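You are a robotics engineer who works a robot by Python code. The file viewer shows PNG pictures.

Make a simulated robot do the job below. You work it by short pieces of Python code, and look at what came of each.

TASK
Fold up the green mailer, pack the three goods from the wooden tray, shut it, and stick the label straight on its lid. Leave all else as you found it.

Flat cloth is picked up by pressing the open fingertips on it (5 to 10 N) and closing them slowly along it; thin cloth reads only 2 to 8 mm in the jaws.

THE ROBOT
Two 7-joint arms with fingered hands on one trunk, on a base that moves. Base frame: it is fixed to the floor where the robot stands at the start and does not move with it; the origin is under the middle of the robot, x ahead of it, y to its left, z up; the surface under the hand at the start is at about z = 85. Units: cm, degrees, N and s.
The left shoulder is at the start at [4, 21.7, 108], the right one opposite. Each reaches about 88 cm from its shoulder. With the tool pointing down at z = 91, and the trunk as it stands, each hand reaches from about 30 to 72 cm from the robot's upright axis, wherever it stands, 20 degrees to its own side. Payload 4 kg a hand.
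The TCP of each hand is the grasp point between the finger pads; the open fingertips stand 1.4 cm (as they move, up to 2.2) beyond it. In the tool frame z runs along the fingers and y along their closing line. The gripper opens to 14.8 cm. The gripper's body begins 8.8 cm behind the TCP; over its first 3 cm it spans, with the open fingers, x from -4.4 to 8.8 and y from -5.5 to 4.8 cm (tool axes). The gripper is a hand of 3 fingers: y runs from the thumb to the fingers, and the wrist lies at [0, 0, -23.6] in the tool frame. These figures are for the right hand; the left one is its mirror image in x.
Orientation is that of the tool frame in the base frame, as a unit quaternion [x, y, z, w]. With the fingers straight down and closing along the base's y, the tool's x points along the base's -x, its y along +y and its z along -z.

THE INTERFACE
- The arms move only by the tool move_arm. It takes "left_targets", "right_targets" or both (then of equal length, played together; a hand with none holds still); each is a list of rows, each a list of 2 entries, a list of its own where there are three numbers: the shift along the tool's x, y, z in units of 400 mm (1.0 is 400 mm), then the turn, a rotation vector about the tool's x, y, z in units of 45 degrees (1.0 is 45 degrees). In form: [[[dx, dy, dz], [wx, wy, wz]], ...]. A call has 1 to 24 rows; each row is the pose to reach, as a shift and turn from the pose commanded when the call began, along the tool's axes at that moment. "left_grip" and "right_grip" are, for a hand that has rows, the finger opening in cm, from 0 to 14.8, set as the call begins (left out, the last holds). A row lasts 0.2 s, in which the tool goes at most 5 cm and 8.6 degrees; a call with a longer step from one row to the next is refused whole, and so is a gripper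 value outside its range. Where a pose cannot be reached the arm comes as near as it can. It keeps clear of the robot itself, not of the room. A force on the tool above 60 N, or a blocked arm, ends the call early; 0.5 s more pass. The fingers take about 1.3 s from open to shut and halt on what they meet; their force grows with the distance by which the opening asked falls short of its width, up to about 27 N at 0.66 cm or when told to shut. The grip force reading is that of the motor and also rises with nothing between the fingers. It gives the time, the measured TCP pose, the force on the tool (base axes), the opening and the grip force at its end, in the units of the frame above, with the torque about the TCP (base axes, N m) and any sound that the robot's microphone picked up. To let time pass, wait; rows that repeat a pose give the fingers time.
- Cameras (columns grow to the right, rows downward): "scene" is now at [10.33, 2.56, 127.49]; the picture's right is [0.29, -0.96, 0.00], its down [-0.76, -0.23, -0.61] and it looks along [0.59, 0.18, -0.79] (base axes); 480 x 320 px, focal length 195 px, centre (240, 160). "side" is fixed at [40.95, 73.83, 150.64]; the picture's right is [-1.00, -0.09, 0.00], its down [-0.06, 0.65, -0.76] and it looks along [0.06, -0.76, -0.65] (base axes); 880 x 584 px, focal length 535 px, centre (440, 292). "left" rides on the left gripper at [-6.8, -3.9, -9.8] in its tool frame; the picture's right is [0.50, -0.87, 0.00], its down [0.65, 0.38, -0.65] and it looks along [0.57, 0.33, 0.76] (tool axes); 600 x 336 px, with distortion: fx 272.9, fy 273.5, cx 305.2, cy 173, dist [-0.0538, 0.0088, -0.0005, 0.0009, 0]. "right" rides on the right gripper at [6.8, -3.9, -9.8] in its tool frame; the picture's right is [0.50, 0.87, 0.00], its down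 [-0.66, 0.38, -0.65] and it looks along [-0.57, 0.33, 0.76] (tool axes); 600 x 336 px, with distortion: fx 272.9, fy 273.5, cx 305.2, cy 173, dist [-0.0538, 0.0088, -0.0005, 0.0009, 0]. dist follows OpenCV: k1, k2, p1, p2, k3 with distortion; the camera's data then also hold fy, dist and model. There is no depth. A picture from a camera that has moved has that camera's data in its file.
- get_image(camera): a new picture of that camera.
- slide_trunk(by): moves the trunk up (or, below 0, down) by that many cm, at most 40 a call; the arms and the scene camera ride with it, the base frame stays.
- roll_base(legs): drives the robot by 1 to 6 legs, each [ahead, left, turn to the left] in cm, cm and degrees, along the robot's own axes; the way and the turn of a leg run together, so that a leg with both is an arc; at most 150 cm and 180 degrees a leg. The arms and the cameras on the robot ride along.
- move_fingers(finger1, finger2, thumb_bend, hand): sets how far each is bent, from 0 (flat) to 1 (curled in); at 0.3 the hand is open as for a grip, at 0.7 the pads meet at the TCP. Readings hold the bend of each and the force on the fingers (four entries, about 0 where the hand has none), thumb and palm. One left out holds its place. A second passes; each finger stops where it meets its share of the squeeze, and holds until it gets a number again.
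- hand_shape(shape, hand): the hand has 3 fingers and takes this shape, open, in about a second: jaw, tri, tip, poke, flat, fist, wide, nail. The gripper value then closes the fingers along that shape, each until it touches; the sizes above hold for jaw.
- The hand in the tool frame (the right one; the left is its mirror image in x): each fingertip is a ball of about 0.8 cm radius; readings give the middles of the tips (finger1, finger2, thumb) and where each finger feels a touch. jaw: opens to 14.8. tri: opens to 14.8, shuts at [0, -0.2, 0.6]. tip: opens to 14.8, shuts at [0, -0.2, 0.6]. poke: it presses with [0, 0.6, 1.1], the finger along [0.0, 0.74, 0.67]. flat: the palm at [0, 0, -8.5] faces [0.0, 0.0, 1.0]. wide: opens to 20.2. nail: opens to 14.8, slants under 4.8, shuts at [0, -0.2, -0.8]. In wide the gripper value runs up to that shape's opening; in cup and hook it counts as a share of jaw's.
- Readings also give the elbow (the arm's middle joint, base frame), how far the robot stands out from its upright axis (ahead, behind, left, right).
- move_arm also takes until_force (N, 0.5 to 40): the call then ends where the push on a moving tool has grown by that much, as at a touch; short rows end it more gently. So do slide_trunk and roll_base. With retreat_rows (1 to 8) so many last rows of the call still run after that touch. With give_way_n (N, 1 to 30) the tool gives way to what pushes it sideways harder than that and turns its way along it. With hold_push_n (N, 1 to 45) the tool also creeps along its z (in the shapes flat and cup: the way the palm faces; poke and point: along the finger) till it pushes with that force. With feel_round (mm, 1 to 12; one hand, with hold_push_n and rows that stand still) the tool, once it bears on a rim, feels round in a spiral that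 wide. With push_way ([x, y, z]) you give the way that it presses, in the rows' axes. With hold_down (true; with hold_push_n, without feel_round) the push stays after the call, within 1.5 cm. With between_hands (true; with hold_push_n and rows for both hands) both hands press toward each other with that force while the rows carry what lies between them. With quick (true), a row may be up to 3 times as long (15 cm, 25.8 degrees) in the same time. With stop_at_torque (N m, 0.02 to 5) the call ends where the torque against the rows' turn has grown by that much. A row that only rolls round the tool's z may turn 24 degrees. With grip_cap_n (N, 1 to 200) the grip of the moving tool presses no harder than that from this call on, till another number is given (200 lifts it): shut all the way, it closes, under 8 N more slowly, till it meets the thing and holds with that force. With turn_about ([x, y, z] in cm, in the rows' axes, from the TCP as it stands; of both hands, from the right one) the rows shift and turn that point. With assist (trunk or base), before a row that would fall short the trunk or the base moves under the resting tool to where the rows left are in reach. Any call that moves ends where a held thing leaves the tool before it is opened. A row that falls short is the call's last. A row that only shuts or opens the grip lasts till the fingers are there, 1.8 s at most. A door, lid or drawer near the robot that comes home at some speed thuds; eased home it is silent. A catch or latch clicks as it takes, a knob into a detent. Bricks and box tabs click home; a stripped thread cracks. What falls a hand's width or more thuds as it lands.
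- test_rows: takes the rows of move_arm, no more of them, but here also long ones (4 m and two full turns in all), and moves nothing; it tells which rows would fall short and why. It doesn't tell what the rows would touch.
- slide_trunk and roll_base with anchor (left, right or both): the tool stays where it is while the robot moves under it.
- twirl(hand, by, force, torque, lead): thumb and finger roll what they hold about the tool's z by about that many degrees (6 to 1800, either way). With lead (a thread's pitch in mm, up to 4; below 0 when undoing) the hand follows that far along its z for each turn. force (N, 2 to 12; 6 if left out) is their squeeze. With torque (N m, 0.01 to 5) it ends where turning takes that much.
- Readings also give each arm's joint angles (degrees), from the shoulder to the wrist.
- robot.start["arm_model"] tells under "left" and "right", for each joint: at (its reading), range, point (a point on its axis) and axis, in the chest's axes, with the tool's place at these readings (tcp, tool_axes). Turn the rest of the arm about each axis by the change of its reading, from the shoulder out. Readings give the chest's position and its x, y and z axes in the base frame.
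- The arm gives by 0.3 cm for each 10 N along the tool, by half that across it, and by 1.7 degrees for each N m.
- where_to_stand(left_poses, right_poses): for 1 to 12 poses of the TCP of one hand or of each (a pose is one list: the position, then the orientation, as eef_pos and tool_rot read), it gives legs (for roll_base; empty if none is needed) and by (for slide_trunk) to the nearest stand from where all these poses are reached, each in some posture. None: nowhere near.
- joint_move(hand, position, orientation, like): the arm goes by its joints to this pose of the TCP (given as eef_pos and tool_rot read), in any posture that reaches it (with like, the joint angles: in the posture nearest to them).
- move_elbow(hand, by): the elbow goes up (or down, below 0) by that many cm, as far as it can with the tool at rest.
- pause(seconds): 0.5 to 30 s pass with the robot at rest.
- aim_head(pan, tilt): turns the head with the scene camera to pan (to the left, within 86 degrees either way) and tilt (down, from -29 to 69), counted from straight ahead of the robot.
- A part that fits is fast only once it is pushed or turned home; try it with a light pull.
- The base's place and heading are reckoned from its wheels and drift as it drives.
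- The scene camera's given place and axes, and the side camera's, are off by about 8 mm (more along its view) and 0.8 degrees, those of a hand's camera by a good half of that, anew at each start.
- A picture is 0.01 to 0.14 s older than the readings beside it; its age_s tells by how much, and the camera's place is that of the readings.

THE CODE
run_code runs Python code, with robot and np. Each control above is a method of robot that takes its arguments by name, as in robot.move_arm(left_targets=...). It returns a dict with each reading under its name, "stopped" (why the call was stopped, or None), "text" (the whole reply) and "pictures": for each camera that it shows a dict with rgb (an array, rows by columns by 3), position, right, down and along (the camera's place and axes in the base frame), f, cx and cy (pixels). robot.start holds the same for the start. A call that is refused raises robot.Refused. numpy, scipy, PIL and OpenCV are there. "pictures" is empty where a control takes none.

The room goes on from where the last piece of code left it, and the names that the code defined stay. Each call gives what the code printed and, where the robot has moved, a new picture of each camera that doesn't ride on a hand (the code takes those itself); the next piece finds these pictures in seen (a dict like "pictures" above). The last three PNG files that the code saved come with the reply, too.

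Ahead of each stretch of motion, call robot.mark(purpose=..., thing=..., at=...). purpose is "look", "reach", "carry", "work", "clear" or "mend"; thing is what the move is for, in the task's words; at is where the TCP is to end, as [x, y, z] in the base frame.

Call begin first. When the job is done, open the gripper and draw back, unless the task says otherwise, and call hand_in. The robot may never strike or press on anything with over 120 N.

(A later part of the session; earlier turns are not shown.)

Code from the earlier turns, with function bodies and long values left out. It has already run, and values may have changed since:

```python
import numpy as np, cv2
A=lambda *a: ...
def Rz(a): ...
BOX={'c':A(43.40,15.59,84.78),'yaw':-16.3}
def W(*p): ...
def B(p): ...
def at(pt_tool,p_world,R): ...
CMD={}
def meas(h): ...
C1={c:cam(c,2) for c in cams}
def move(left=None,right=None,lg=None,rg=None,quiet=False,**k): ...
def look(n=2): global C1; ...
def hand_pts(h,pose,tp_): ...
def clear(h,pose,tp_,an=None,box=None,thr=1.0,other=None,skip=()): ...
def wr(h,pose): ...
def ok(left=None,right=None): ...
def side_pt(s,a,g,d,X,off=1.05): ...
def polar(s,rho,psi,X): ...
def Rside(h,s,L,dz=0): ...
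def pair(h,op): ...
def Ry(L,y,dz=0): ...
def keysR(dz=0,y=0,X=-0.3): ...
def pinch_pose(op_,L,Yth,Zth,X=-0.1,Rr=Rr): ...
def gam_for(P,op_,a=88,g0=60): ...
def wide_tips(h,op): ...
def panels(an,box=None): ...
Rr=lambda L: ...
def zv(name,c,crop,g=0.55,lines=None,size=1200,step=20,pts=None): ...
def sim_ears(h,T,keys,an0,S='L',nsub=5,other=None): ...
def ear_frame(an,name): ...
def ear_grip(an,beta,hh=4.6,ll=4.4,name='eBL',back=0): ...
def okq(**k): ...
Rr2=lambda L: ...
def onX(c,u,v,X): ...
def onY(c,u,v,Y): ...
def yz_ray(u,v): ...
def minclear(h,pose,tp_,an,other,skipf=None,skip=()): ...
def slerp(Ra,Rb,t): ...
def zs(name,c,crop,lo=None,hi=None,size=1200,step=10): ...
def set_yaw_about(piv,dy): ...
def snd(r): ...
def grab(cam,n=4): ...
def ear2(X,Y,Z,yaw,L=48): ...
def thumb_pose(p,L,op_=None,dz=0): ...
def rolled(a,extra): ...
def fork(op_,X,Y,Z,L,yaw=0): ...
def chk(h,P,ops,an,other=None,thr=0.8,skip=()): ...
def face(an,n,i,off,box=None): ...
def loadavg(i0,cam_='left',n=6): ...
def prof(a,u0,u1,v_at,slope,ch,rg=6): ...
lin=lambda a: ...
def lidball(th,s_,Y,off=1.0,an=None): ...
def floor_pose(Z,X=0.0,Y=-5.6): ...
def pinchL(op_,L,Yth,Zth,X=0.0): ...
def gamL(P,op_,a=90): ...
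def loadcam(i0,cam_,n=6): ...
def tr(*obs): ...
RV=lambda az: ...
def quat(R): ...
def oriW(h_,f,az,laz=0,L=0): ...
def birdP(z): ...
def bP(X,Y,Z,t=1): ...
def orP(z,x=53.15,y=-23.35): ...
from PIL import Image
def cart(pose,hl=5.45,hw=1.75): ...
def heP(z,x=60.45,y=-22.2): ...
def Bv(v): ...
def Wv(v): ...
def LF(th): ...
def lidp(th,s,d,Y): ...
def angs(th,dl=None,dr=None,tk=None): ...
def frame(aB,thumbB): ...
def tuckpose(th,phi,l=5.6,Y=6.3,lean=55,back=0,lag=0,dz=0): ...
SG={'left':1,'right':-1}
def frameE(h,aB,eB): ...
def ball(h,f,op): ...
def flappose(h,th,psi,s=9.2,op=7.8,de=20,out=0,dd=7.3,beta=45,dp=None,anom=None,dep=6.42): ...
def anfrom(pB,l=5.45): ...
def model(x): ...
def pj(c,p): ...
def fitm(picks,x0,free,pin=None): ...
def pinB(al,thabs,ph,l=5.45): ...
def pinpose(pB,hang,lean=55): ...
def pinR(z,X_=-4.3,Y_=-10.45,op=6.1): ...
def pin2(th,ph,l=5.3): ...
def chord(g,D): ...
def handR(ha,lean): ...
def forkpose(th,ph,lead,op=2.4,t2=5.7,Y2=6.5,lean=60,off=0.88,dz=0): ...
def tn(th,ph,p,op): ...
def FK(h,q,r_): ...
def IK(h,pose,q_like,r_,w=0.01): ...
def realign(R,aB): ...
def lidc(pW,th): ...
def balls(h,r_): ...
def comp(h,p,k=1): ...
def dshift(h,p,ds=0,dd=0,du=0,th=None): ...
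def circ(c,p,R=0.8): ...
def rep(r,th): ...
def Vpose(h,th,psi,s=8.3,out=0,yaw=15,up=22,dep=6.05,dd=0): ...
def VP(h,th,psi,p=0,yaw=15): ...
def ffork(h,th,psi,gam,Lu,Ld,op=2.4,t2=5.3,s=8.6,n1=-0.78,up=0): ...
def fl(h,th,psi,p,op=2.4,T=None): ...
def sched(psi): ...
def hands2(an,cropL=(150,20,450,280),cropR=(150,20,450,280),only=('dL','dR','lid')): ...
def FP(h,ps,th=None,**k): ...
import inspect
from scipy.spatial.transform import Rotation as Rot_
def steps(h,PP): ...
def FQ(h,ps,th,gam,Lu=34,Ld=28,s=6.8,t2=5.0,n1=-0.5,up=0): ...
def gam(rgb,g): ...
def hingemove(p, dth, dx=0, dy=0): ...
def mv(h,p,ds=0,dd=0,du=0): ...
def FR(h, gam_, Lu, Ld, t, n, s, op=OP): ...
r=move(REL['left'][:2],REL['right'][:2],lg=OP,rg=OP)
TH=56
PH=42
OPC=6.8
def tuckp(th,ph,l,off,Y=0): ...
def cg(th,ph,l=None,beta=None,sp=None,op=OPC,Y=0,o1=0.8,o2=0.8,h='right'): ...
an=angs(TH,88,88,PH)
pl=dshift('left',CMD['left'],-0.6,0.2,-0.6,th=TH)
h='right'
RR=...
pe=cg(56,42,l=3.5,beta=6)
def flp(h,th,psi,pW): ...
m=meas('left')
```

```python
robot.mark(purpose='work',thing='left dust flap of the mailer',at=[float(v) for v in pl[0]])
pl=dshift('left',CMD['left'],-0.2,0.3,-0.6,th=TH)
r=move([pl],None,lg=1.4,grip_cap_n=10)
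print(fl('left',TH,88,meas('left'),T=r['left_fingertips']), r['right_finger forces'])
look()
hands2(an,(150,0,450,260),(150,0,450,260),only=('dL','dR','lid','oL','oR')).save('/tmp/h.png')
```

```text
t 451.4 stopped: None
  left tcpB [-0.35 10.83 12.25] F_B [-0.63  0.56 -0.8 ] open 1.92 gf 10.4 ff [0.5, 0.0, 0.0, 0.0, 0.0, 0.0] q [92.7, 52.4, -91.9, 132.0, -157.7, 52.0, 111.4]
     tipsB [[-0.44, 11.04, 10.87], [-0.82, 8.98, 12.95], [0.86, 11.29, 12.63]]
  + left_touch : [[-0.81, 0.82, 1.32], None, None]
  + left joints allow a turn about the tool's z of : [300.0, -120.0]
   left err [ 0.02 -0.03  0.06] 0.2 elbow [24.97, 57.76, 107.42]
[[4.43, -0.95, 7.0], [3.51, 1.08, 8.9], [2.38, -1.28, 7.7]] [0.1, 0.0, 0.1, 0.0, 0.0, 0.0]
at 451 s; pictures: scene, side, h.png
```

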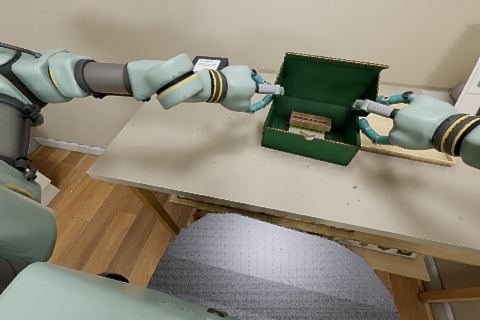

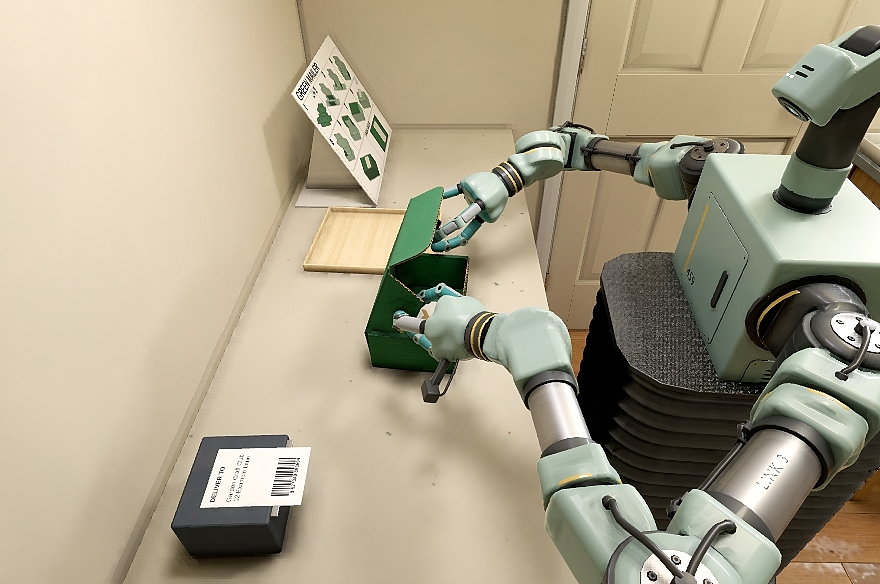

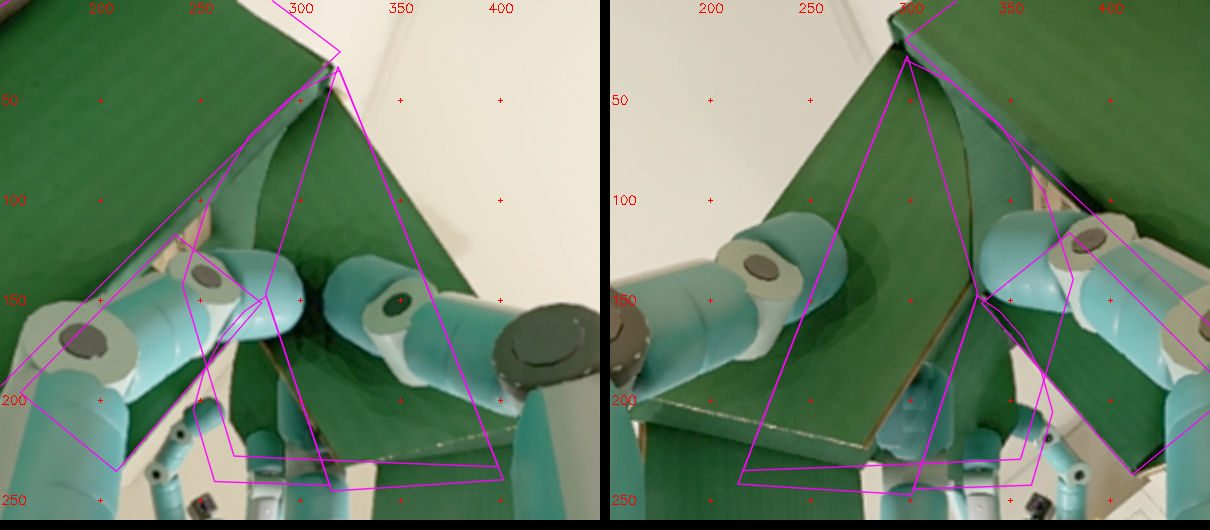

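```python
zv('/tmp/a.png',C1['scene'],(250,45,400,175),0.6,step=10,size=1050)
zv('/tmp/b.png',C1['side'],(350,180,480,385),0.6,step=10,size=1030)
im=Image.new('RGB',(1210,1300))
im=Image.fromarray(np.vstack([cv2.resize(gam(C1[k]['rgb'],0.55),None,fx=2,fy=2,interpolation=cv2.INTER_CUBIC) for k in ('left','right')])); im.save('/tmp/c.png')
```

```text
at 451 s; pictures: a.png, b.png, c.png
```

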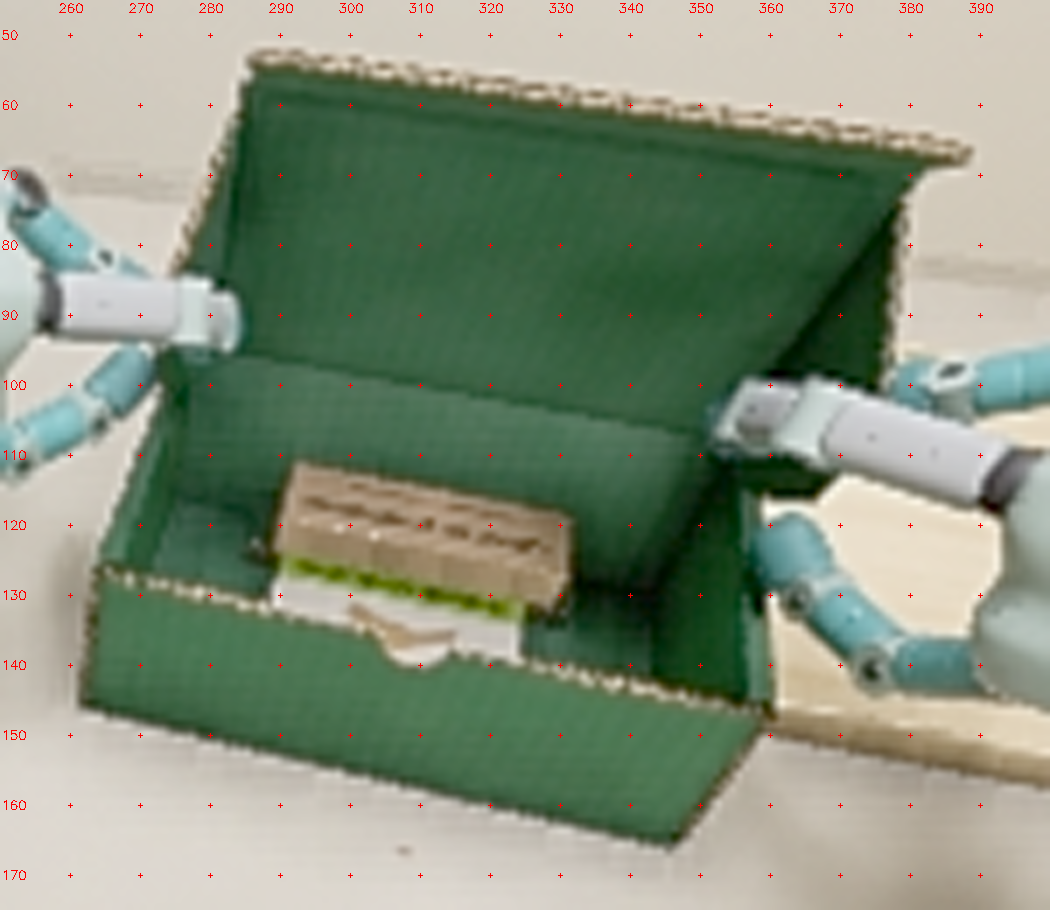

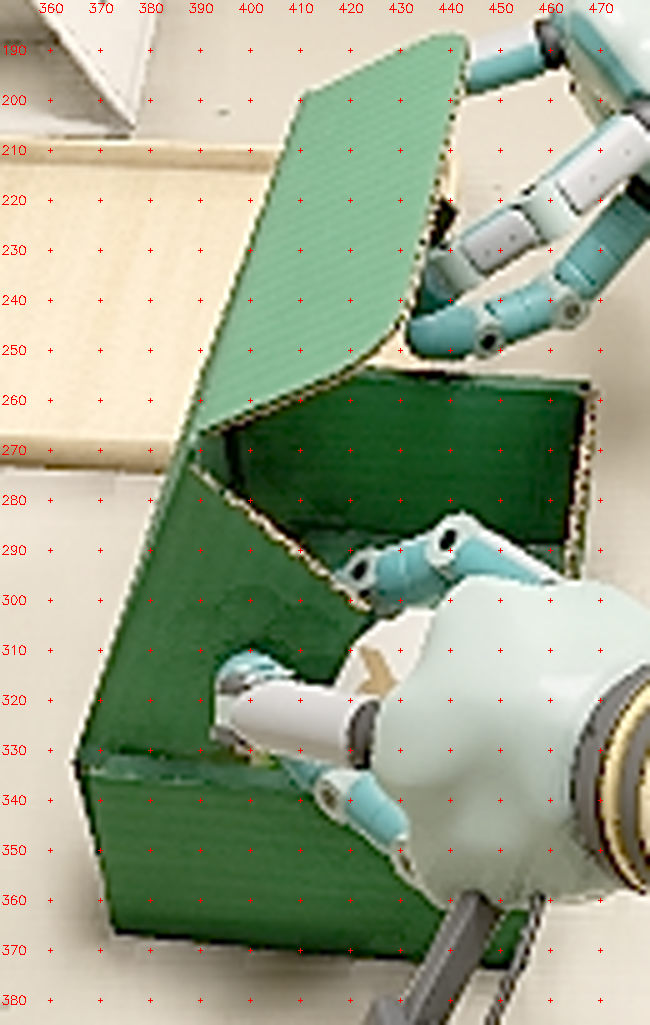

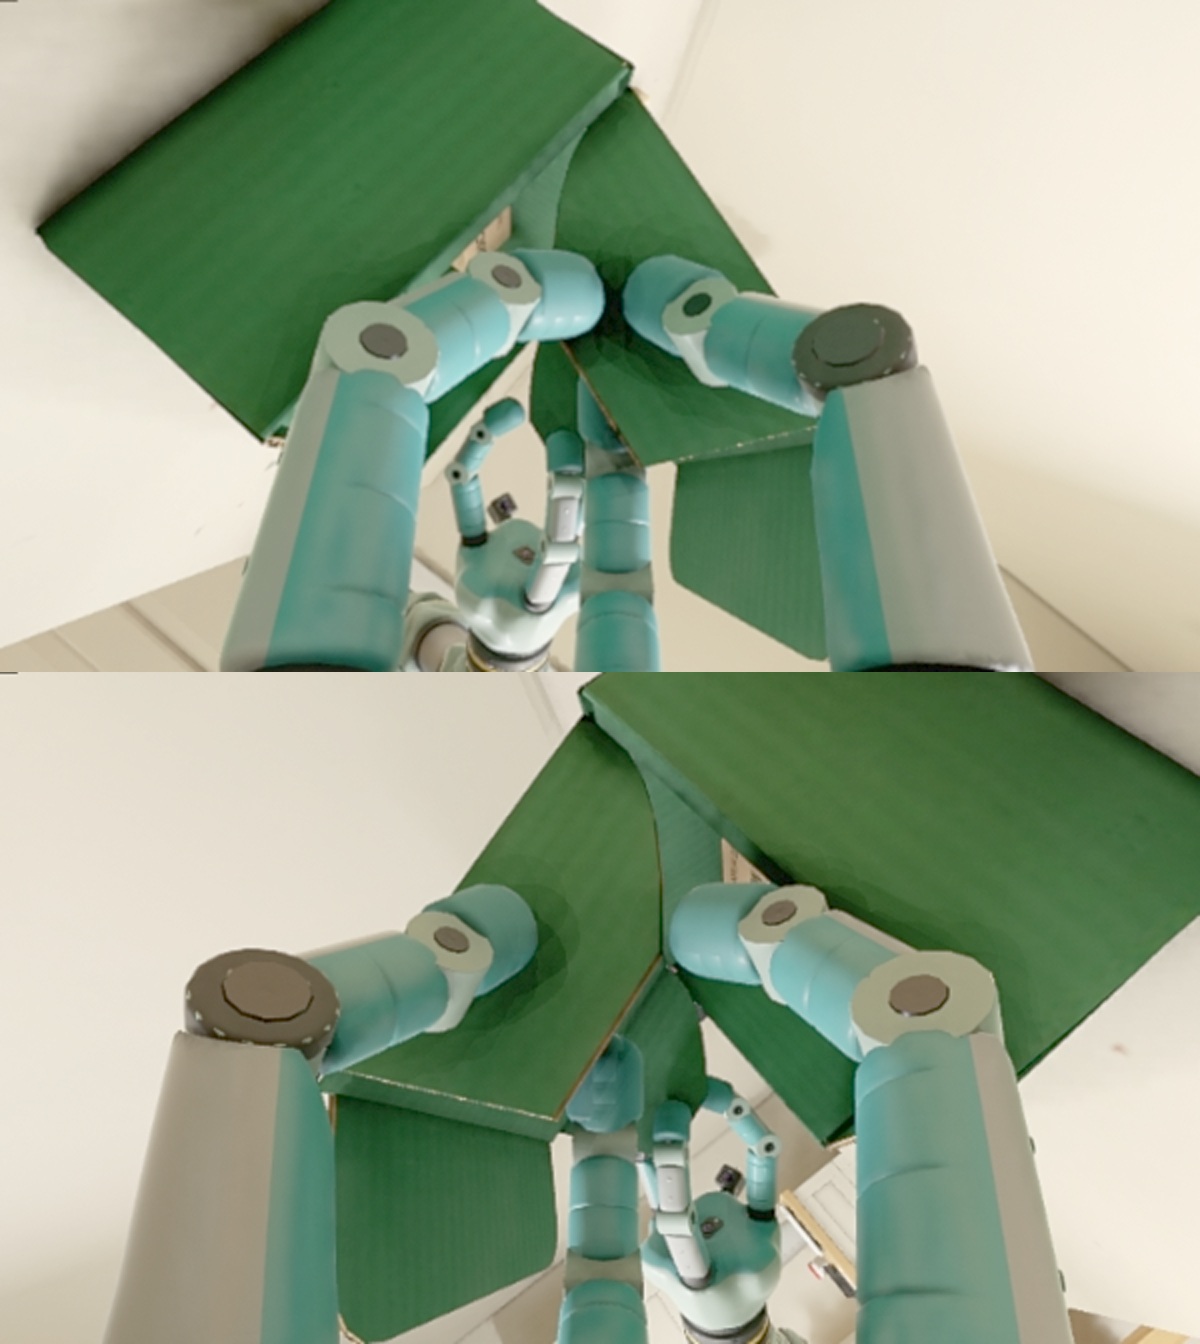

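```python
S=C1['scene']; D=C1['side']; Lc=C1['left']; Rc=C1['right']
_model0=model
def model(x):
    M=_model0(x); cx,cy,yaw,al,th,ph,dl,dr=x
    a=np.radians(al); Ry=np.array([[np.cos(a),0,np.sin(a)],[0,1,0],[-np.sin(a),0,np.cos(a)]]); pv=A(6.9,0,0)
    def T(p): return A(cx,cy,85)+Rz(yaw)@(pv+Ry@(np.asarray(p,float)-pv))
    for n,sg,ps in (('L',1,dl),('R',-1,dr)):
        c,s=np.cos(np.radians(ps)),np.sin(np.radians(ps)); M['fl'+n]=T(lidp(th,9.95,6.2*s,sg*(9.85+6.2*c)))
    return M
picks=[(S,'ftopL',(263,126)),(S,'ftopR',(360.5,146.8)),(S,'fbotL',(261.5,145.5)),(S,'fbotR',(346.3,166)),(S,'ttL',(286,53.6)),(S,'ttR',(387,67.3)),
(D,'bbotL',(372.5,366.5)),(D,'btopL',(365,333)),(D,'ftopR',(468.5,256.5)),(D,'lidcR',(410.5,199)),(D,'lidcL',(388,269)),(D,'ttR',(442,188)),(D,'flL',(424.5,302.5)),(D,'flR',(441.5,222)),
(Lc,'btopL',(316.5,33)),(Lc,'fbotL',(19,116)),(Lc,'ftopL',(132,221)),(Lc,'flL',(321,232)),(Rc,'btopR',(289.5,11)),(Rc,'lidcR',(159,206)),(Rc,'flR',(277.5,223.5)),(Rc,'ftopR',(413,235))]
x=fitm(picks,[49.6,6.3,-3.3,0,70,PH,80,80],[0,1,2,3,4,5,6,7])
x=fitm(picks,[49.6,6.3,-3.3,0,70,PH,80,80],[0,1,2,4,5,6,7])
```

```text
x [49.12  5.84 -2.16  4.37 65.39 39.76 85.69 80.76] res [0.12, -0.72, -0.15, -0.96, -0.19, -0.18, -0.02, -0.38, -0.12, 0.02, -0.43, -0.16, 0.21, 0.17, 0.09, 0.26, -0.33, -0.41, 0.21, -0.08, 0.17, 0.1, -0.11, -0.04, -0.21, -0.17, -0.24, 0.05, 0.07, -0.46, 0.08, 1.0, 0.79, 0.12, 0.14, -0.19, 0.2, -0.29, 0.17, 0.17, 0.06, -0.22, 3.29, -1.01]
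x [49.77  5.68 -1.14  0.   69.26 39.74 83.24 83.07] res [0.26, 0.21, -0.41, -0.29, 0.09, 0.3, -0.22, -0.31, 0.04, 0.2, -0.22, -0.14, -0.24, 0.12, 0.2, 0.24, -0.6, 0.25, 0.07, -0.13, 0.39, 0.05, -0.19, -0.1, -0.08, -0.07, -0.42, 0.12, 0.02, -0.36, -0.15, -0.15, -0.09, -0.5, 0.06, -0.09, -0.01, -0.44, 0.03, 0.03, 0.02, -0.38, 4.15, -2.1]
at 451 s; pictures: none, as the robot has not moved
```

```python
x=fitm(picks[:-1],[49.6,6.3,-3.3,0,70,PH,80,80],[0,1,2,3,4,5,6,7])
x=fitm(picks[:-1],[49.6,6.3,-3.3,0,70,PH,80,80],[0,1,2,4,5,6,7])
BOX['c']=A(x[0],x[1],85); BOX['yaw']=x[2]; TH=x[4]; PH=x[5]
an=angs(TH,x[6],x[7],PH)
hands2(an,(130,0,450,260),(130,0,450,260),only=('dL','dR','lid','oL','oR')).save('/tmp/h.png')
for h,ps in (('left',x[6]),('right',x[7])): print(h,fl(h,TH,ps,meas(h),T=r[h+'_fingertips']), r[h+'_finger forces'])
```

```text
x [49.38  5.63 -2.2   1.25 68.99 41.12 83.27 82.87] res [0.21, -0.02, -0.3, -0.19, 0.0, 0.21, -0.15, -0.02, 0.09, 0.1, -0.13, -0.06, -0.02, -0.0, 0.26, 0.11, -0.17, 0.08, 0.28, -0.24, 0.24, -0.08, 0.0, -0.13, -0.17, -0.21, -0.12, -0.02, -0.05, -0.19, -0.15, 0.25, 0.12, -0.26, 0.23, -0.08, 0.21, -0.38, -0.03, 0.22, 0.05, -0.06]
x [49.56  5.58 -1.9   0.   70.13 41.14 82.44 83.6 ] res [0.26, 0.25, -0.36, 0.0, 0.1, 0.34, -0.19, 0.0, 0.14, 0.15, -0.06, -0.05, -0.14, -0.03, 0.3, 0.11, -0.25, 0.26, 0.24, -0.26, 0.3, -0.1, -0.02, -0.15, -0.13, -0.18, -0.17, 0.0, -0.07, -0.15, -0.2, -0.08, -0.13, -0.44, 0.21, -0.05, 0.15, -0.44, -0.08, 0.18, 0.04, -0.1]
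left [[5.88, -1.07, 5.6], [5.31, 0.92, 7.7], [4.1, -1.53, 6.8]] [0.5, 0.0, 0.0, 0.0, 0.0, 0.0]
right [[6.98, 0.29, 4.7], [5.49, 2.84, 8.2], [3.46, -1.12, 7.3]] [0.1, 0.0, 0.1, 0.0, 0.0, 0.0]
at 451 s; pictures: h.png
```

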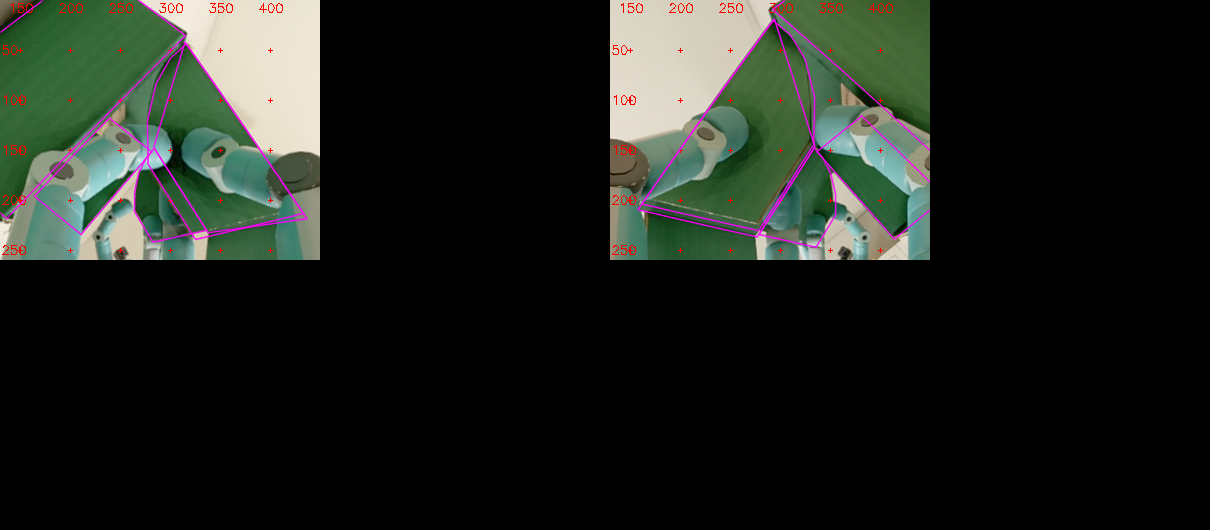

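```python
import time
Cold=dict(C1); time.sleep(0.8); look()
def sh(a,b,box):
    f=lambda im: cv2.cvtColor(im[box[1]:box[3],box[0]:box[2]],cv2.COLOR_RGB2GRAY).astype(np.float32)
    return np.round(cv2.phaseCorrelate(f(a),f(b),cv2.createHanningWindow((box[2]-box[0],box[3]-box[1]),cv2.CV_32F))[0],2)
print(sh(Cold['right']['rgb'],C1['right']['rgb'],(200,280,300,336)),sh(Cold['side']['rgb'],C1['side']['rgb'],(400,180,442,222)))
zv('/tmp/a.png',C1['left'],(250,20,350,130),0.5,step=10,size=800)
zv('/tmp/b.png',C1['right'],(270,0,370,110),0.5,step=10,size=800)
d=np.abs(Cold['right']['rgb'].astype(int)-C1['right']['rgb'].astype(int)).sum(2); Image.fromarray(np.clip(d*3,0,255).astype(np.uint8)).save('/tmp/c.png')
```

```text
[ 0.03 -0.09] [0.47 0.49]
at 451 s; pictures: a.png, b.png, c.png
```

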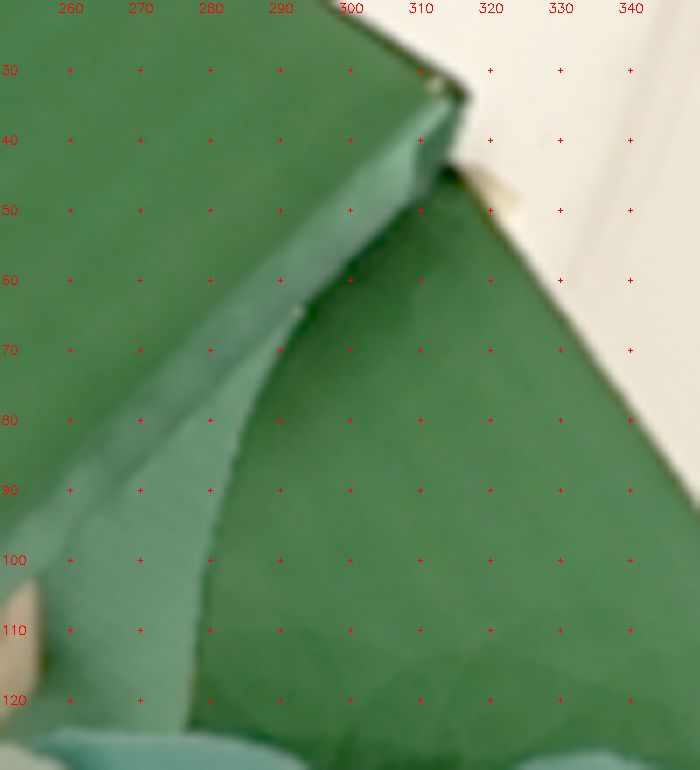

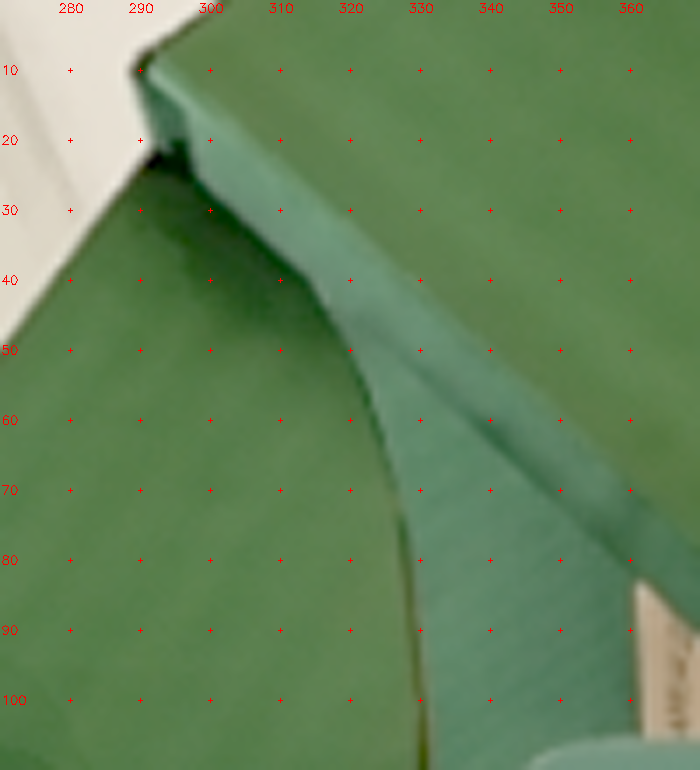

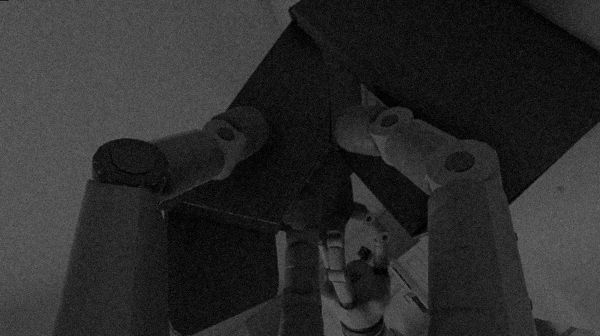

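```python
BOX['c']=A(49.5,5.6,85); BOX['yaw']=-2.2; TH=69.7; PH=41
an=angs(TH,83,83,PH)
def parse(sx):
    t=sx.split(); return [(t[i],float(t[i+1])) for i in range(0,len(t),2)]
def backstop(ax,ay,op,Y,Z2=6.2,gap=0.15):
    a=A(ax,ay,np.sqrt(1-ax*ax-ay*ay)); e=A(0,-a[2],a[1]); e=e+A(0.06*e[2],0,0)
    R=frameE('left',a,e); return at(ball('left',1,op),W(7.95-0.06*(7.5-Z2)+gap,Y,Z2),R)
for ax in (0.15,0.25,0.35):
  for ay in (0.5,0.62,0.74):
    for op in (2.4,):
      for Y in (0,3):
        p=backstop(ax,ay,op,Y); c=[q for q in parse(clear('left',p,wide_tips('left',op),an,thr=0.8)) if '_tip' not in q[0]]
        print(ax,ay,op,Y,round(wr('left',p),1),c[:4])
```

```text
0.15 0.5 2.4 0 63.5 [('f0_mid/Bk', -1.0), ('f0_mid/lid', -0.9), ('f0_dist/Bk', -0.7), ('f0_prox/lid', -0.5)]
0.15 0.5 2.4 3 63.2 [('f0_mid/Bk', -1.0), ('f0_mid/oL', -0.8), ('f0_dist/Bk', -0.7), ('f0_mid/eBL', -0.6)]
0.15 0.62 2.4 0 63.1 [('f0_mid/Bk', -1.0), ('f0_prox/lid', -0.9), ('f0_prox/Bk', -0.9), ('f0_dist/Bk', -0.7)]
0.15 0.62 2.4 3 62.8 [('f0_mid/Bk', -1.0), ('f0_mid/oL', -0.8), ('f0_dist/Bk', -0.7), ('f0_mid/eBL', -0.7)]
0.15 0.74 2.4 0 62.8 [('f0_mid/Bk', -1.0), ('f0_prox/Bk', -0.9), ('f0_dist/Bk', -0.7), ('f0_prox/lid', -0.4)]
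0.15 0.74 2.4 3 62.7 [('f0_mid/Bk', -1.0), ('f0_mid/oL', -0.9), ('f0_mid/eBL', -0.8), ('f0_dist/Bk', -0.7)]
0.25 0.5 2.4 0 65.9 [('f0_mid/Bk', -0.7), ('f0_mid/lid', -0.6), ('f0_dist/Bk', -0.5), ('f1_dist/Bk', -0.3)]
0.25 0.5 2.4 3 65.5 [('f0_mid/Bk', -0.6), ('f0_dist/Bk', -0.5), ('f0_mid/eBL', -0.5), ('f0_mid/oL', -0.3)]
0.25 0.62 2.4 0 65.4 [('f0_mid/Bk', -0.6), ('f0_dist/Bk', -0.5), ('f1_dist/Bk', -0.3), ('f1_dist/lid', -0.3)]
0.25 0.62 2.4 3 65.2 [('f0_mid/Bk', -0.6), ('f0_dist/Bk', -0.5), ('f0_mid/eBL', -0.5), ('f0_mid/oL', -0.3)]
0.25 0.74 2.4 0 65.2 [('f0_mid/Bk', -0.6), ('f0_dist/Bk', -0.5), ('f1_dist/Bk', -0.3), ('f1_dist/lid', -0.3)]
0.25 0.74 2.4 3 65.1 [('f0_mid/Bk', -0.6), ('f0_mid/eBL', -0.5), ('f0_dist/Bk', -0.5), ('f0_mid/oL', -0.4)]
0.35 0.5 2.4 0 68.2 [('f0_dist/Bk', -0.3), ('f0_mid/Bk', -0.3), ('f1_dist/Bk', -0.2), ('f1_dist/lid', -0.2)]
0.35 0.5 2.4 3 67.9 [('f0_dist/Bk', -0.3), ('f0_mid/Bk', -0.3), ('f1_dist/Bk', -0.2), ('f1_dist/lid', -0.2)]
0.35 0.62 2.4 0 67.8 [('f0_dist/Bk', -0.3), ('f0_mid/Bk', -0.3), ('f1_dist/Bk', -0.2), ('f1_dist/lid', -0.2)]
0.35 0.62 2.4 3 67.6 [('f0_dist/Bk', -0.3), ('f0_mid/Bk', -0.3), ('f1_dist/Bk', -0.2), ('f1_dist/lid', -0.2)]
0.35 0.74 2.4 0 67.7 [('f0_dist/Bk', -0.3), ('f0_mid/Bk', -0.3), ('f1_dist/Bk', -0.1), ('f1_dist/lid', -0.1)]
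0.35 0.74 2.4 3 67.6 [('f0_dist/Bk', -0.3), ('f0_mid/Bk', -0.3), ('f1_dist/Bk', -0.1), ('f1_dist/lid', -0.1)]
at 451 s; pictures: none, as the robot has not moved
```

```python
def clampL(op,lean=15,Y=9.9,Z=5.5,X=0.17):
    l=np.radians(lean); R=frame(A(0,np.sin(l),np.cos(l)),A(0,np.cos(l),-np.sin(l)))
    return at((ball('left',0,op)+ball('left',1,op))/2,W(X,Y,Z),R)
for op in (14,15,15.5,16,17,18): print(op,np.round(wide_tips('left',op),2).tolist())
for lean in (10,15,20):
  for op in (16.2,):
    p=clampL(op,lean)
    print(lean,op,round(wr('left',p),1),ok(left=[p])[:50],clear('left',p,wide_tips('left',op),an,thr=1.0))
    print('    closing',clear('left',p,wide_tips('left',op),angs(30,88,88,104),thr=1.0))
print(np.degrees(Rot_.from_matrix(CMD['left'][1].T@p[1]).magnitude()))
```

```text
14 [[-6.75, 3.9, 0.6], [6.75, 3.9, 0.6], [-0.0, -7.8, 0.6]]
15 [[-7.19, 4.15, 0.58], [7.19, 4.15, 0.58], [-0.0, -8.3, 0.58]]
15.5 [[-7.4, 4.27, 0.47], [7.4, 4.27, 0.47], [-0.0, -8.55, 0.47]]
16 [[-7.62, 4.4, 0.34], [7.62, 4.4, 0.34], [-0.0, -8.8, 0.34]]
17 [[-8.05, 4.65, 0.04], [8.05, 4.65, 0.04], [-0.0, -9.3, 0.04]]
18 [[-8.49, 4.9, -0.31], [8.49, 4.9, -0.31], [-0.0, -9.8, -0.31]]
10 16.2 50.9 OK f1_dist/Bk -0.7 f0_dist/oL -0.7 f0_dist/F -0.6 f1_dist/eBL -0.6 f0_dist/eFL -0.6 f1_dist/oL -0.4 f1_dist/lid -0.3 f0_tip/F -0.2 f0_dist/sL -0.2 f1_dist/dL -0.2 f1_tip/Bk -0.2 f0_mid/oL -0.1 f1_mid/oL -0.1 f0_tip/eFL -0.0 f1_mid/Bk -0.0 f0_mid/sL -0.0 f1_tip/eBL -0.0 f1_mid/dL 0.0 f1_mid/lid 0.0 f0_dist/iL 0.1 f0_tip/oL 0.1 f1_dist/sL 0.1 f1_mid/sL 0.2 f0_mid/iL 0.3 f1_tip/oL 0.3 f0_mid/F 0.3 f1_dist/iL 0.4 f0_mid/eFL 0.4 f1_mid/eBL 0.4 f0_tip/iL 0.5 f1_mid/iL 0.5 f1_tip/iL 0.8 palm/dL 0.9 f1_tip/lid 0.9
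    closing f1_dist/Bk -0.7 f0_dist/oL -0.7 f0_dist/F -0.6 f1_dist/eBL -0.6 f0_dist/eFL -0.6 f1_dist/oL -0.4 f1_dist/lid -0.3 f0_tip/F -0.2 f0_dist/sL -0.2 f1_tip/Bk -0.2 f1_dist/dL -0.2 f0_mid/oL -0.1 f1_mid/oL -0.1 f0_tip/eFL -0.0 f1_mid/Bk -0.0 f0_mid/sL -0.0 f1_tip/eBL -0.0 f0_dist/iL 0.1 f0_tip/oL 0.1 f1_dist/sL 0.1 f1_mid/sL 0.2 f1_mid/dL 0.3 f1_mid/lid 0.3 f0_mid/iL 0.3 f1_tip/oL 0.3 f0_mid/F 0.3 f1_dist/iL 0.4 f0_mid/eFL 0.4 f1_mid/eBL 0.4 f0_tip/iL 0.5 f1_mid/iL 0.5 f1_tip/iL 0.8 f1_tip/lid 0.9 f1_tip/dL 0.9
15 16.2 50.7 OK f0_dist/oL -0.8 f1_dist/Bk -0.7 f0_dist/F -0.6 f1_dist/eBL -0.6 f0_dist/eFL -0.6 f1_dist/oL -0.4 f0_tip/F -0.2 f0_dist/sL -0.2 f1_tip/Bk -0.2 f0_mid/oL -0.1 f1_dist/lid -0.1 f1_mid/oL -0.1 f0_tip/eFL -0.1 f0_mid/sL -0.0 f1_dist/dL -0.0 f1_mid/Bk -0.0 f1_tip/eBL -0.0 f0_tip/oL 0.1 f1_dist/sL 0.1 f1_mid/sL 0.1 f0_dist/iL 0.2 f1_mid/dL 0.3 f1_mid/lid 0.3 f0_mid/F 0.3 f1_tip/oL 0.3 f0_mid/iL 0.4 f0_mid/eFL 0.4 f1_mid/eBL 0.4 f1_dist/iL 0.5 f0_tip/iL 0.5 f1_mid/iL 0.6 f1_tip/iL 0.8 f1_tip/lid 0.9
    closing f0_dist/oL -0.8 f1_dist/Bk -0.7 f0_dist/F -0.6 f1_dist/eBL -0.6 f0_dist/eFL -0.6 f1_dist/oL -0.4 f0_tip/F -0.2 f0_dist/sL -0.2 f1_tip/Bk -0.2 f0_mid/oL -0.1 f1_dist/lid -0.1 f1_mid/oL -0.1 f0_tip/eFL -0.1 f0_mid/sL -0.0 f1_dist/dL -0.0 f1_mid/Bk -0.0 f1_tip/eBL -0.0 f0_tip/oL 0.1 f1_dist/sL 0.1 f1_mid/sL 0.1 f0_dist/iL 0.2 f0_mid/F 0.3 f1_tip/oL 0.3 f0_mid/iL 0.4 f0_mid/eFL 0.4 f1_mid/eBL 0.4 f1_mid/dL 0.4 f1_mid/lid 0.4 f1_dist/iL 0.5 f0_tip/iL 0.5 f1_mid/iL 0.6 f1_tip/iL 0.8 f1_tip/lid 0.9 f1_tip/dL 0.9
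20 16.2 50.5 OK f0_dist/oL -0.7 f1_dist/Bk -0.6 f0_dist/F -0.6 f1_dist/eBL -0.6 f0_dist/eFL -0.6 f1_dist/oL -0.4 f0_tip/F -0.2 f0_dist/sL -0.2 f1_tip/Bk -0.2 f0_mid/oL -0.1 f1_mid/oL -0.1 f0_tip/eFL -0.1 f1_tip/eBL -0.0 f0_mid/sL -0.0 f1_mid/Bk 0.0 f1_dist/lid 0.0 f0_tip/oL 0.0 f1_dist/dL 0.1 f1_dist/sL 0.1 f1_mid/sL 0.2 f0_dist/iL 0.2 f1_tip/oL 0.3 f0_mid/F 0.3 f2_tip/table 0.3 f0_mid/eFL 0.4 f1_mid/eBL 0.5 f0_tip/iL 0.5 f1_mid/dL 0.5 f1_mid/lid 0.5 f0_mid/iL 0.5 f1_dist/iL 0.5 f1_mid/iL 0.7 f1_tip/iL 0.8 f2_dist/table 0.9 f1_tip/lid 0.9
    closing f0_dist/oL -0.7 f1_dist/Bk -0.6 f0_dist/F -0.6 f1_dist/eBL -0.6 f0_dist/eFL -0.6 f1_dist/oL -0.4 f0_tip/F -0.2 f0_dist/sL -0.2 f1_tip/Bk -0.2 f0_mid/oL -0.1 f1_mid/oL -0.1 f0_tip/eFL -0.1 f1_tip/eBL -0.0 f0_mid/sL -0.0 f1_mid/Bk 0.0 f1_dist/lid 0.0 f0_tip/oL 0.0 f1_dist/dL 0.1 f1_dist/sL 0.1 f1_mid/sL 0.2 f0_dist/iL 0.2 f1_tip/oL 0.3 f0_mid/F 0.3 f2_tip/table 0.3 f0_mid/eFL 0.4 f1_mid/eBL 0.5 f0_tip/iL 0.5 f0_mid/iL 0.5 f1_dist/iL 0.5 f1_mid/dL 0.6 f1_mid/lid 0.6 f1_mid/iL 0.7 f1_tip/iL 0.8 f2_dist/table 0.9 f1_tip/lid 0.9 f1_tip/dL 1.0
91.893039076332
at 451 s; pictures: scene, side
```

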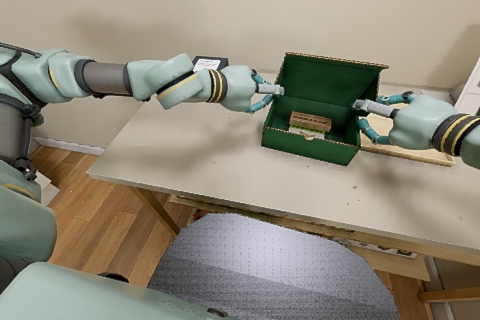

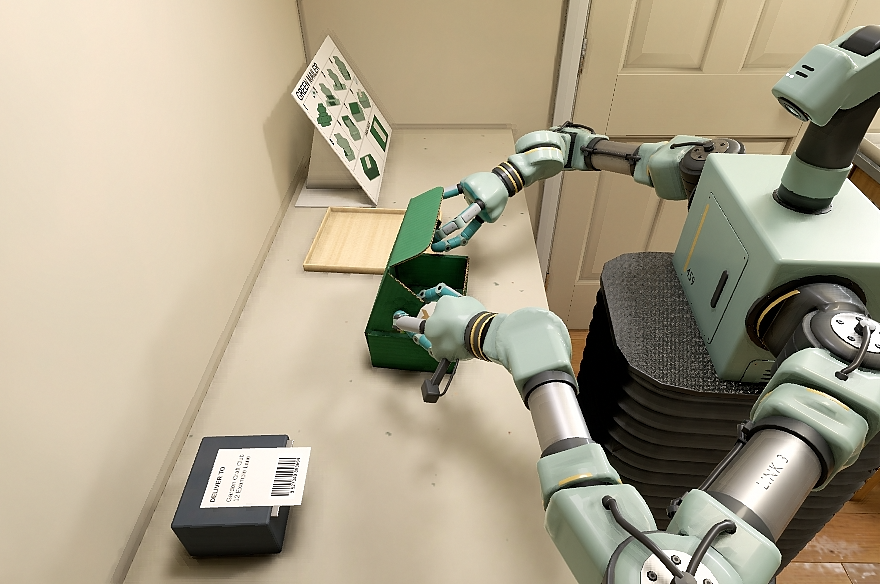

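```python
o=hand_pts('left',(A(0,0,0),np.eye(3)),wide_tips('left',2.4))
print(type(o),len(o),[type(v) for v in o][:4])
try:
    Q,Rr_,Nm=o
    for n in dict.fromkeys(Nm):
        i=[k for k,v in enumerate(Nm) if v==n]; print(n,len(i),np.round(Q[i[0]],1),np.round(Q[i[-1]],1),np.round(Rr_[i[0]],2))
except Exception as e: print(e,o)
```

```text
<class 'tuple'> 3 [<class 'list'>, <class 'numpy.ndarray'>, <class 'numpy.ndarray'>]
ufunc 'multiply' did not contain a loop with signature matching types (dtype('<U7'), dtype('float64')) -> None (['f0_prox', 'f0_prox', 'f0_prox', 'f0_prox', 'f0_mid', 'f0_mid', 'f0_mid', 'f0_mid', 'f0_dist', 'f0_dist', 'f0_dist', 'f0_dist', 'f0_tip', 'f1_prox', 'f1_prox', 'f1_prox', 'f1_prox', 'f1_mid', 'f1_mid', 'f1_mid', 'f1_mid', 'f1_dist', 'f1_dist', 'f1_dist', 'f1_dist', 'f1_tip', 'f2_prox', 'f2_prox', 'f2_prox', 'f2_prox', 'f2_mid', 'f2_mid', 'f2_mid', 'f2_mid', 'f2_dist', 'f2_dist', 'f2_dist', 'f2_dist', 'f2_tip', 'palm', 'palm', 'palm', 'palm', 'palm', 'palm', 'palm', 'palm', 'palm', 'palm', 'palm', 'palm', 'palm', 'palm', 'palm', 'palm', 'palm', 'palm', 'palm', 'palm', 'palm', 'palm', 'palm', 'palm', 'palm', 'flange', 'flange', 'wrist', 'cam', 'cam'], array([[ -2.94,   1.7 ,  -9.3 ],
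       [ -3.3 ,   1.91,  -7.96],
       [ -3.66,   2.11,  -6.63],
       [ -4.02,   2.32,  -5.29],
       [ -4.38,   2.53,  -3.95],
       [ -4.06,   2.34,  -3.16],
       [ -3.74,   2.16,  -2.36],
       [ -3.43,   1.98,  -1.57],
       [ -3.11,   1.79,  -0.77],
       [ -2.76,   1.6 ,  -0.43],
       [ -2.42,   1.4 ,  -0.09],
       [ -2.08,   1.2 ,   0.26],
       [ -1.73,   1.  ,   0.6 ],
       [  2.94,   1.7 ,  -9.3 ],
       [  3.3 ,   1.91,  -7.96],
       [  3.66,   2.11,  -6.63],
       [  4.02,   2.32,  -5.29],
       [  4.38,   2.53,  -3.95],
       [  4.06,   2.34,  -3.16],
       [  3.74,   2.16,  -2.36],
       [  3.43,   1.98,  -1.57],
       [  3.11,   1.79,  -0.77],
       [  2.76,   1.6 ,  -0.43],
       [  2.42,   1.4 ,  -0.09],
       [  2.08,   1.2 ,   0.26],
       [  1.73,   1.  ,   0.6 ],
       [ -0.  ,  -3.4 ,  -9.3 ],
       [ -0.  ,  -3.81,  -7.96],
       [ -0.  ,  -4.23,  -6.63],
       [ -0.  ,  -4.64,  -5.29],
       [ -0.  ,  -5.06,  -3.95],
       [ -0.  ,  -4.69,  -3.16],
       [ -0.  ,  -4.32,  -2.36],
       [ -0.  ,  -3.96,  -1.57],
       [ -0.  ,  -3.59,  -0.77],
       [ -0.  ,  -3.19,  -0.43],
       [ -0.  ,  -2.79,  -0.09],
       [ -0.  ,  -2.4 ,   0.26],
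       [ -0.  ,  -2.  ,   0.6 ],
       [  3.5 ,   0.  ,  -9.8 ],
       [  3.  ,   0.  , -12.5 ],
       [  3.03,   1.75,  -9.8 ],
       [  2.6 ,   1.5 , -12.5 ],
       [  1.75,   3.03,  -9.8 ],
       [  1.5 ,   2.6 , -12.5 ],
       [  0.  ,   3.5 ,  -9.8 ],
       [  0.  ,   3.  , -12.5 ],
       [ -1.75,   3.03,  -9.8 ],
       [ -1.5 ,   2.6 , -12.5 ],
       [ -3.03,   1.75,  -9.8 ],
       [ -2.6 ,   1.5 , -12.5 ],
       [ -3.5 ,   0.  ,  -9.8 ],
       [ -3.  ,   0.  , -12.5 ],
       [ -3.03,  -1.75,  -9.8 ],
       [ -2.6 ,  -1.5 , -12.5 ],
       [ -1.75,  -3.03,  -9.8 ],
       [ -1.5 ,  -2.6 , -12.5 ],
       [ -0.  ,  -3.5 ,  -9.8 ],
       [ -0.  ,  -3.  , -12.5 ],
       [  1.75,  -3.03,  -9.8 ],
       [  1.5 ,  -2.6 , -12.5 ],
       [  3.03,  -1.75,  -9.8 ],
       [  2.6 ,  -1.5 , -12.5 ],
       [  0.  ,   0.  , -10.5 ],
       [  0.  ,   0.  , -15.5 ],
       [  0.  ,   0.  , -18.5 ],
       [  0.  ,   0.  , -24.5 ],
       [ -7.6 ,  -4.4 , -10.9 ],
       [ -5.4 ,  -3.1 , -11.2 ]]), array([1.  , 1.  , 1.  , 1.  , 0.9 , 0.9 , 0.9 , 0.9 , 0.85, 0.85, 0.85, 0.85, 0.85, 1.  , 1.  , 1.  , 1.  , 0.9 , 0.9 , 0.9 , 0.9 , 0.85, 0.85, 0.85, 0.85, 0.85, 1.  , 1.  , 1.  , 1.  , 0.9 , 0.9 , 0.9 , 0.9 , 0.85,
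       0.85, 0.85, 0.85, 0.85, 1.3 , 1.5 , 1.3 , 1.5 , 1.3 , 1.5 , 1.3 , 1.5 , 1.3 , 1.5 , 1.3 , 1.5 , 1.3 , 1.5 , 1.3 , 1.5 , 1.3 , 1.5 , 1.3 , 1.5 , 1.3 , 1.5 , 1.3 , 1.5 , 2.  , 3.9 , 3.9 , 6.3 , 2.1 , 0.9 ]))
at 451 s; pictures: none, as the robot has not moved
```

```python
rng=np.random.default_rng(1)
def solid_d(Pb):
    # distance to the box body and to the sector swept by lid and flaps (theta<=72)
    d1=np.linalg.norm(np.maximum(np.abs(Pb-A(0.2,0,3.75))-A(7.15,11.0,3.75),0),axis=1)
    H,es,ed=LF(72); v=Pb-H; s_=v@es; d_=v@ed
    d2=np.linalg.norm(np.c_[np.maximum(-0.15-d_,0),np.maximum(np.abs(Pb[:,1])-10.4,0),np.maximum(s_-14,0),np.maximum(7-Pb[:,2],0)],axis=1)
    return np.minimum(d1,d2)
res=[]
Rb=Rz(BOX['yaw'])
for op in (2.4,4,6,8,10):
    Nm,Q,Rad=hand_pts('left',(A(0,0,0),np.eye(3)),wide_tips('left',op)); Nm=np.array(Nm)
    for it in range(14000):
        a=A(rng.uniform(-0.3,0.5),rng.uniform(0,0.95),0); 
        if a@a>0.95: continue
        a[2]=np.sqrt(1-a@a); ro=rng.uniform(0,2*np.pi); R=frame(a,A(np.cos(ro),np.sin(ro),0.01)); f_=rng.integers(3); Y=rng.uniform(0,9.3); Z=rng.uniform(4,6.3)
        p=at(A(*wide_tips('left',op)[f_]),W(7.35+0.85,Y,Z),R)
        if wr('left',p)>62.5: continue
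        Pb=((p[0]+Q@R.T)-BOX['c'])@Rb
        d=np.minimum(solid_d(Pb),Pb[:,2])-Rad
        idx=np.where(Nm=='f%d_tip'%f_)[0][0]; m=np.ones(len(d),bool); m[idx-2:idx+1]=False
        if d[m].min()>0.35 and d[idx-2:idx].min()>-0.05:
            res.append((Y,op,f_,a.round(2),round(np.degrees(ro)),round(Z,1),round(wr('left',p),1),round(np.degrees(Rot_.from_matrix(CMD['left'][1].T@R).magnitude())),round(d[m].min(),2)))
res.sort(key=lambda t:t[0]); print(len(res))
for t in res[:25]: print(t)
```

```text
13
(7.300256387774753, 10, np.int64(1), array([0.21, 0.35, 0.91]), 51, 6.1, np.float64(61.5), 77, np.float64(0.48))
(7.397318303869153, 8, np.int64(2), array([0.18, 0.22, 0.96]), 287, 4.4, np.float64(61.7), 103, np.float64(0.45))
(7.487709862739113, 10, np.int64(2), array([0.09, 0.26, 0.96]), 296, 6.0, np.float64(58.5), 95, np.float64(0.35))
(7.601684285554683, 10, np.int64(2), array([0.19, 0.37, 0.91]), 286, 6.0, np.float64(61.0), 97, np.float64(0.43))
(8.033307039396385, 10, np.int64(1), array([0.23, 0.4 , 0.89]), 64, 6.1, np.float64(60.6), 85, np.float64(0.62))
(8.181757640258848, 6, np.int64(2), array([0.18, 0.19, 0.97]), 288, 4.9, np.float64(62.0), 104, np.float64(0.38))
(8.351074190515167, 6, np.int64(2), array([0.19, 0.3 , 0.93]), 285, 4.2, np.float64(61.9), 101, np.float64(0.55))
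(8.491398046249955, 8, np.int64(2), array([0.14, 0.23, 0.96]), 294, 4.1, np.float64(60.0), 98, np.float64(0.56))
(8.67061839858919, 6, np.int64(1), array([0.07, 0.26, 0.96]), 55, 5.9, np.float64(59.1), 72, np.float64(0.37))
(8.900959870757395, 10, np.int64(1), array([0.21, 0.29, 0.93]), 62, 4.2, np.float64(60.2), 83, np.float64(0.5))
(8.968833243627293, 8, np.int64(1), array([0.12, 0.25, 0.96]), 65, 5.9, np.float64(58.9), 80, np.float64(0.51))
(9.03801081539137, 10, np.int64(2), array([0.19, 0.38, 0.9 ]), 304, 6.2, np.float64(59.5), 85, np.float64(0.61))
(9.185329639107445, 10, np.int64(2), array([0.15, 0.2 , 0.97]), 288, 6.0, np.float64(60.6), 103, np.float64(0.36))
at 451 s; pictures: none, as the robot has not moved
```

```python
def bstop(X=8.05,Y=7.6,Z=5.8,op=10):
    R=frame(A(0.2,0.33,0.92),A(np.cos(np.radians(54)),np.sin(np.radians(54)),0.01))
    return at(A(*wide_tips('left',op)[1]),W(X,Y,Z),R)
pb=bstop(); print(wr('left',pb),clear('left',pb,wide_tips('left',10),an,thr=0.9),B(pb[0]).round(1))
YT=3.5
pe=cg(TH,PH,l=3.6,beta=0,Y=YT); print(wr('right',pe),clear('right',pe,wide_tips('right',OPC),an,thr=0.9),B(pe[0]).round(1))
def blendp(p,Rt,k,d): return (p[0]+Wv(d),slerp(p[1],Rt,k))
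H,es,ed=LF(TH)
cl=CMD['left']; cr=CMD['right']
OL=[blendp(cl,pb[1],k,s_*es+d_*ed+A(0,u_,0)) for k,s_,d_,u_ in [(0.02,0.7,0.8,0.0),(0.07,1.7,1.9,0.2),(0.15,2.6,2.6,1.3),(0.24,3.2,2.6,3.3),(0.33,3.4,2.0,5.8)]]
OR=[blendp(cr,pe[1],k,s_*es+d_*ed+A(0,-u_,0)) for k,s_,d_,u_ in [(0.02,0.9,0.5,0.0),(0.07,2.2,1.3,0.3),(0.14,3.3,1.7,1.6),(0.22,4.3,1.6,3.6),(0.30,5.6,1.2,5.2)]]
for h,PP,op in (('left',OL,2.6),('right',OR,3.6)):
    print(h,steps(h,PP),ok(**{h:PP}))
    for p in PP: print('  ',fl(h,TH,83,p,op=op),clear(h,p,wide_tips(h,op),an,thr=0.7),round(wr(h,p),1),B(p[0]).round(1))
```

```text
60.806019833661296 f1_tip/Bk -0.0 f1_dist/Bk 0.1 f1_dist/lid 0.5 [ 5.7 12.9  5.1]
63.06110880615423 f0_tip/tuck 0.1 f0_dist/tuck 0.3 [ 4.1  3.5 23. ]
left [(1.06, 1.6), (1.5, 3.9), (1.58, 6.2), (2.09, 7.0), (2.58, 7.0)] OK
   [[7.15, -0.95, 5.6], [5.88, 1.12, 8.3], [4.19, -1.98, 7.5]] f1_tip/dL 0.1 f1_dist/dL 0.2 f0_tip/dL 0.3 32.4 [-1.1 11.6 12.6]
   [[8.4, -1.02, 6.7], [6.93, 1.06, 9.3], [5.33, -2.06, 8.3]] f1_tip/dL 0.2 f1_dist/dL 0.4 31.7 [-2.5 11.8 13.1]
   [[9.43, -2.03, 7.7], [7.67, 0.06, 10.1], [6.22, -3.1, 9.0]] f1_tip/dL 0.3 f1_dist/dL 0.6 32.2 [-3.4 12.9 13.7]
   [[9.88, -4.01, 8.5], [7.81, -1.93, 10.6], [6.55, -5.12, 9.4]]  34.0 [-3.6 14.9 14.3]
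   [[9.78, -6.55, 8.9], [7.43, -4.49, 10.8], [6.37, -7.71, 9.4]]  36.8 [-3.1 17.4 14.7]
right [(1.03, 1.5), (1.56, 3.7), (1.75, 5.1), (2.24, 5.9), (2.1, 5.9)] OK
   [[7.35, 0.34, 5.9], [5.64, 2.91, 9.2], [3.76, -1.07, 8.3]] f0_tip/dR 0.1 f2_tip/dR 0.2 f0_dist/dR 0.5 f2_dist/dR 0.6 30.0 [ -1.3 -10.2  13.2]
   [[8.32, 0.12, 7.3], [6.37, 2.72, 10.4], [4.63, -1.32, 9.5]] f2_tip/dR 0.4 29.3 [ -2.5 -10.5  14.1]
   [[9.06, -1.14, 8.5], [6.79, 1.48, 11.4], [5.24, -2.62, 10.4]]  29.5 [ -3.3 -11.8  15. ]
   [[9.4, -3.14, 9.7], [6.8, -0.51, 12.3], [5.47, -4.69, 11.3]]  30.8 [ -3.6 -13.8  16. ]
   [[9.38, -4.78, 11.2], [6.48, -2.16, 13.4], [5.36, -6.41, 12.4]]  32.8 [ -3.6 -15.4  17.4]
at 451 s; pictures: scene, side
```

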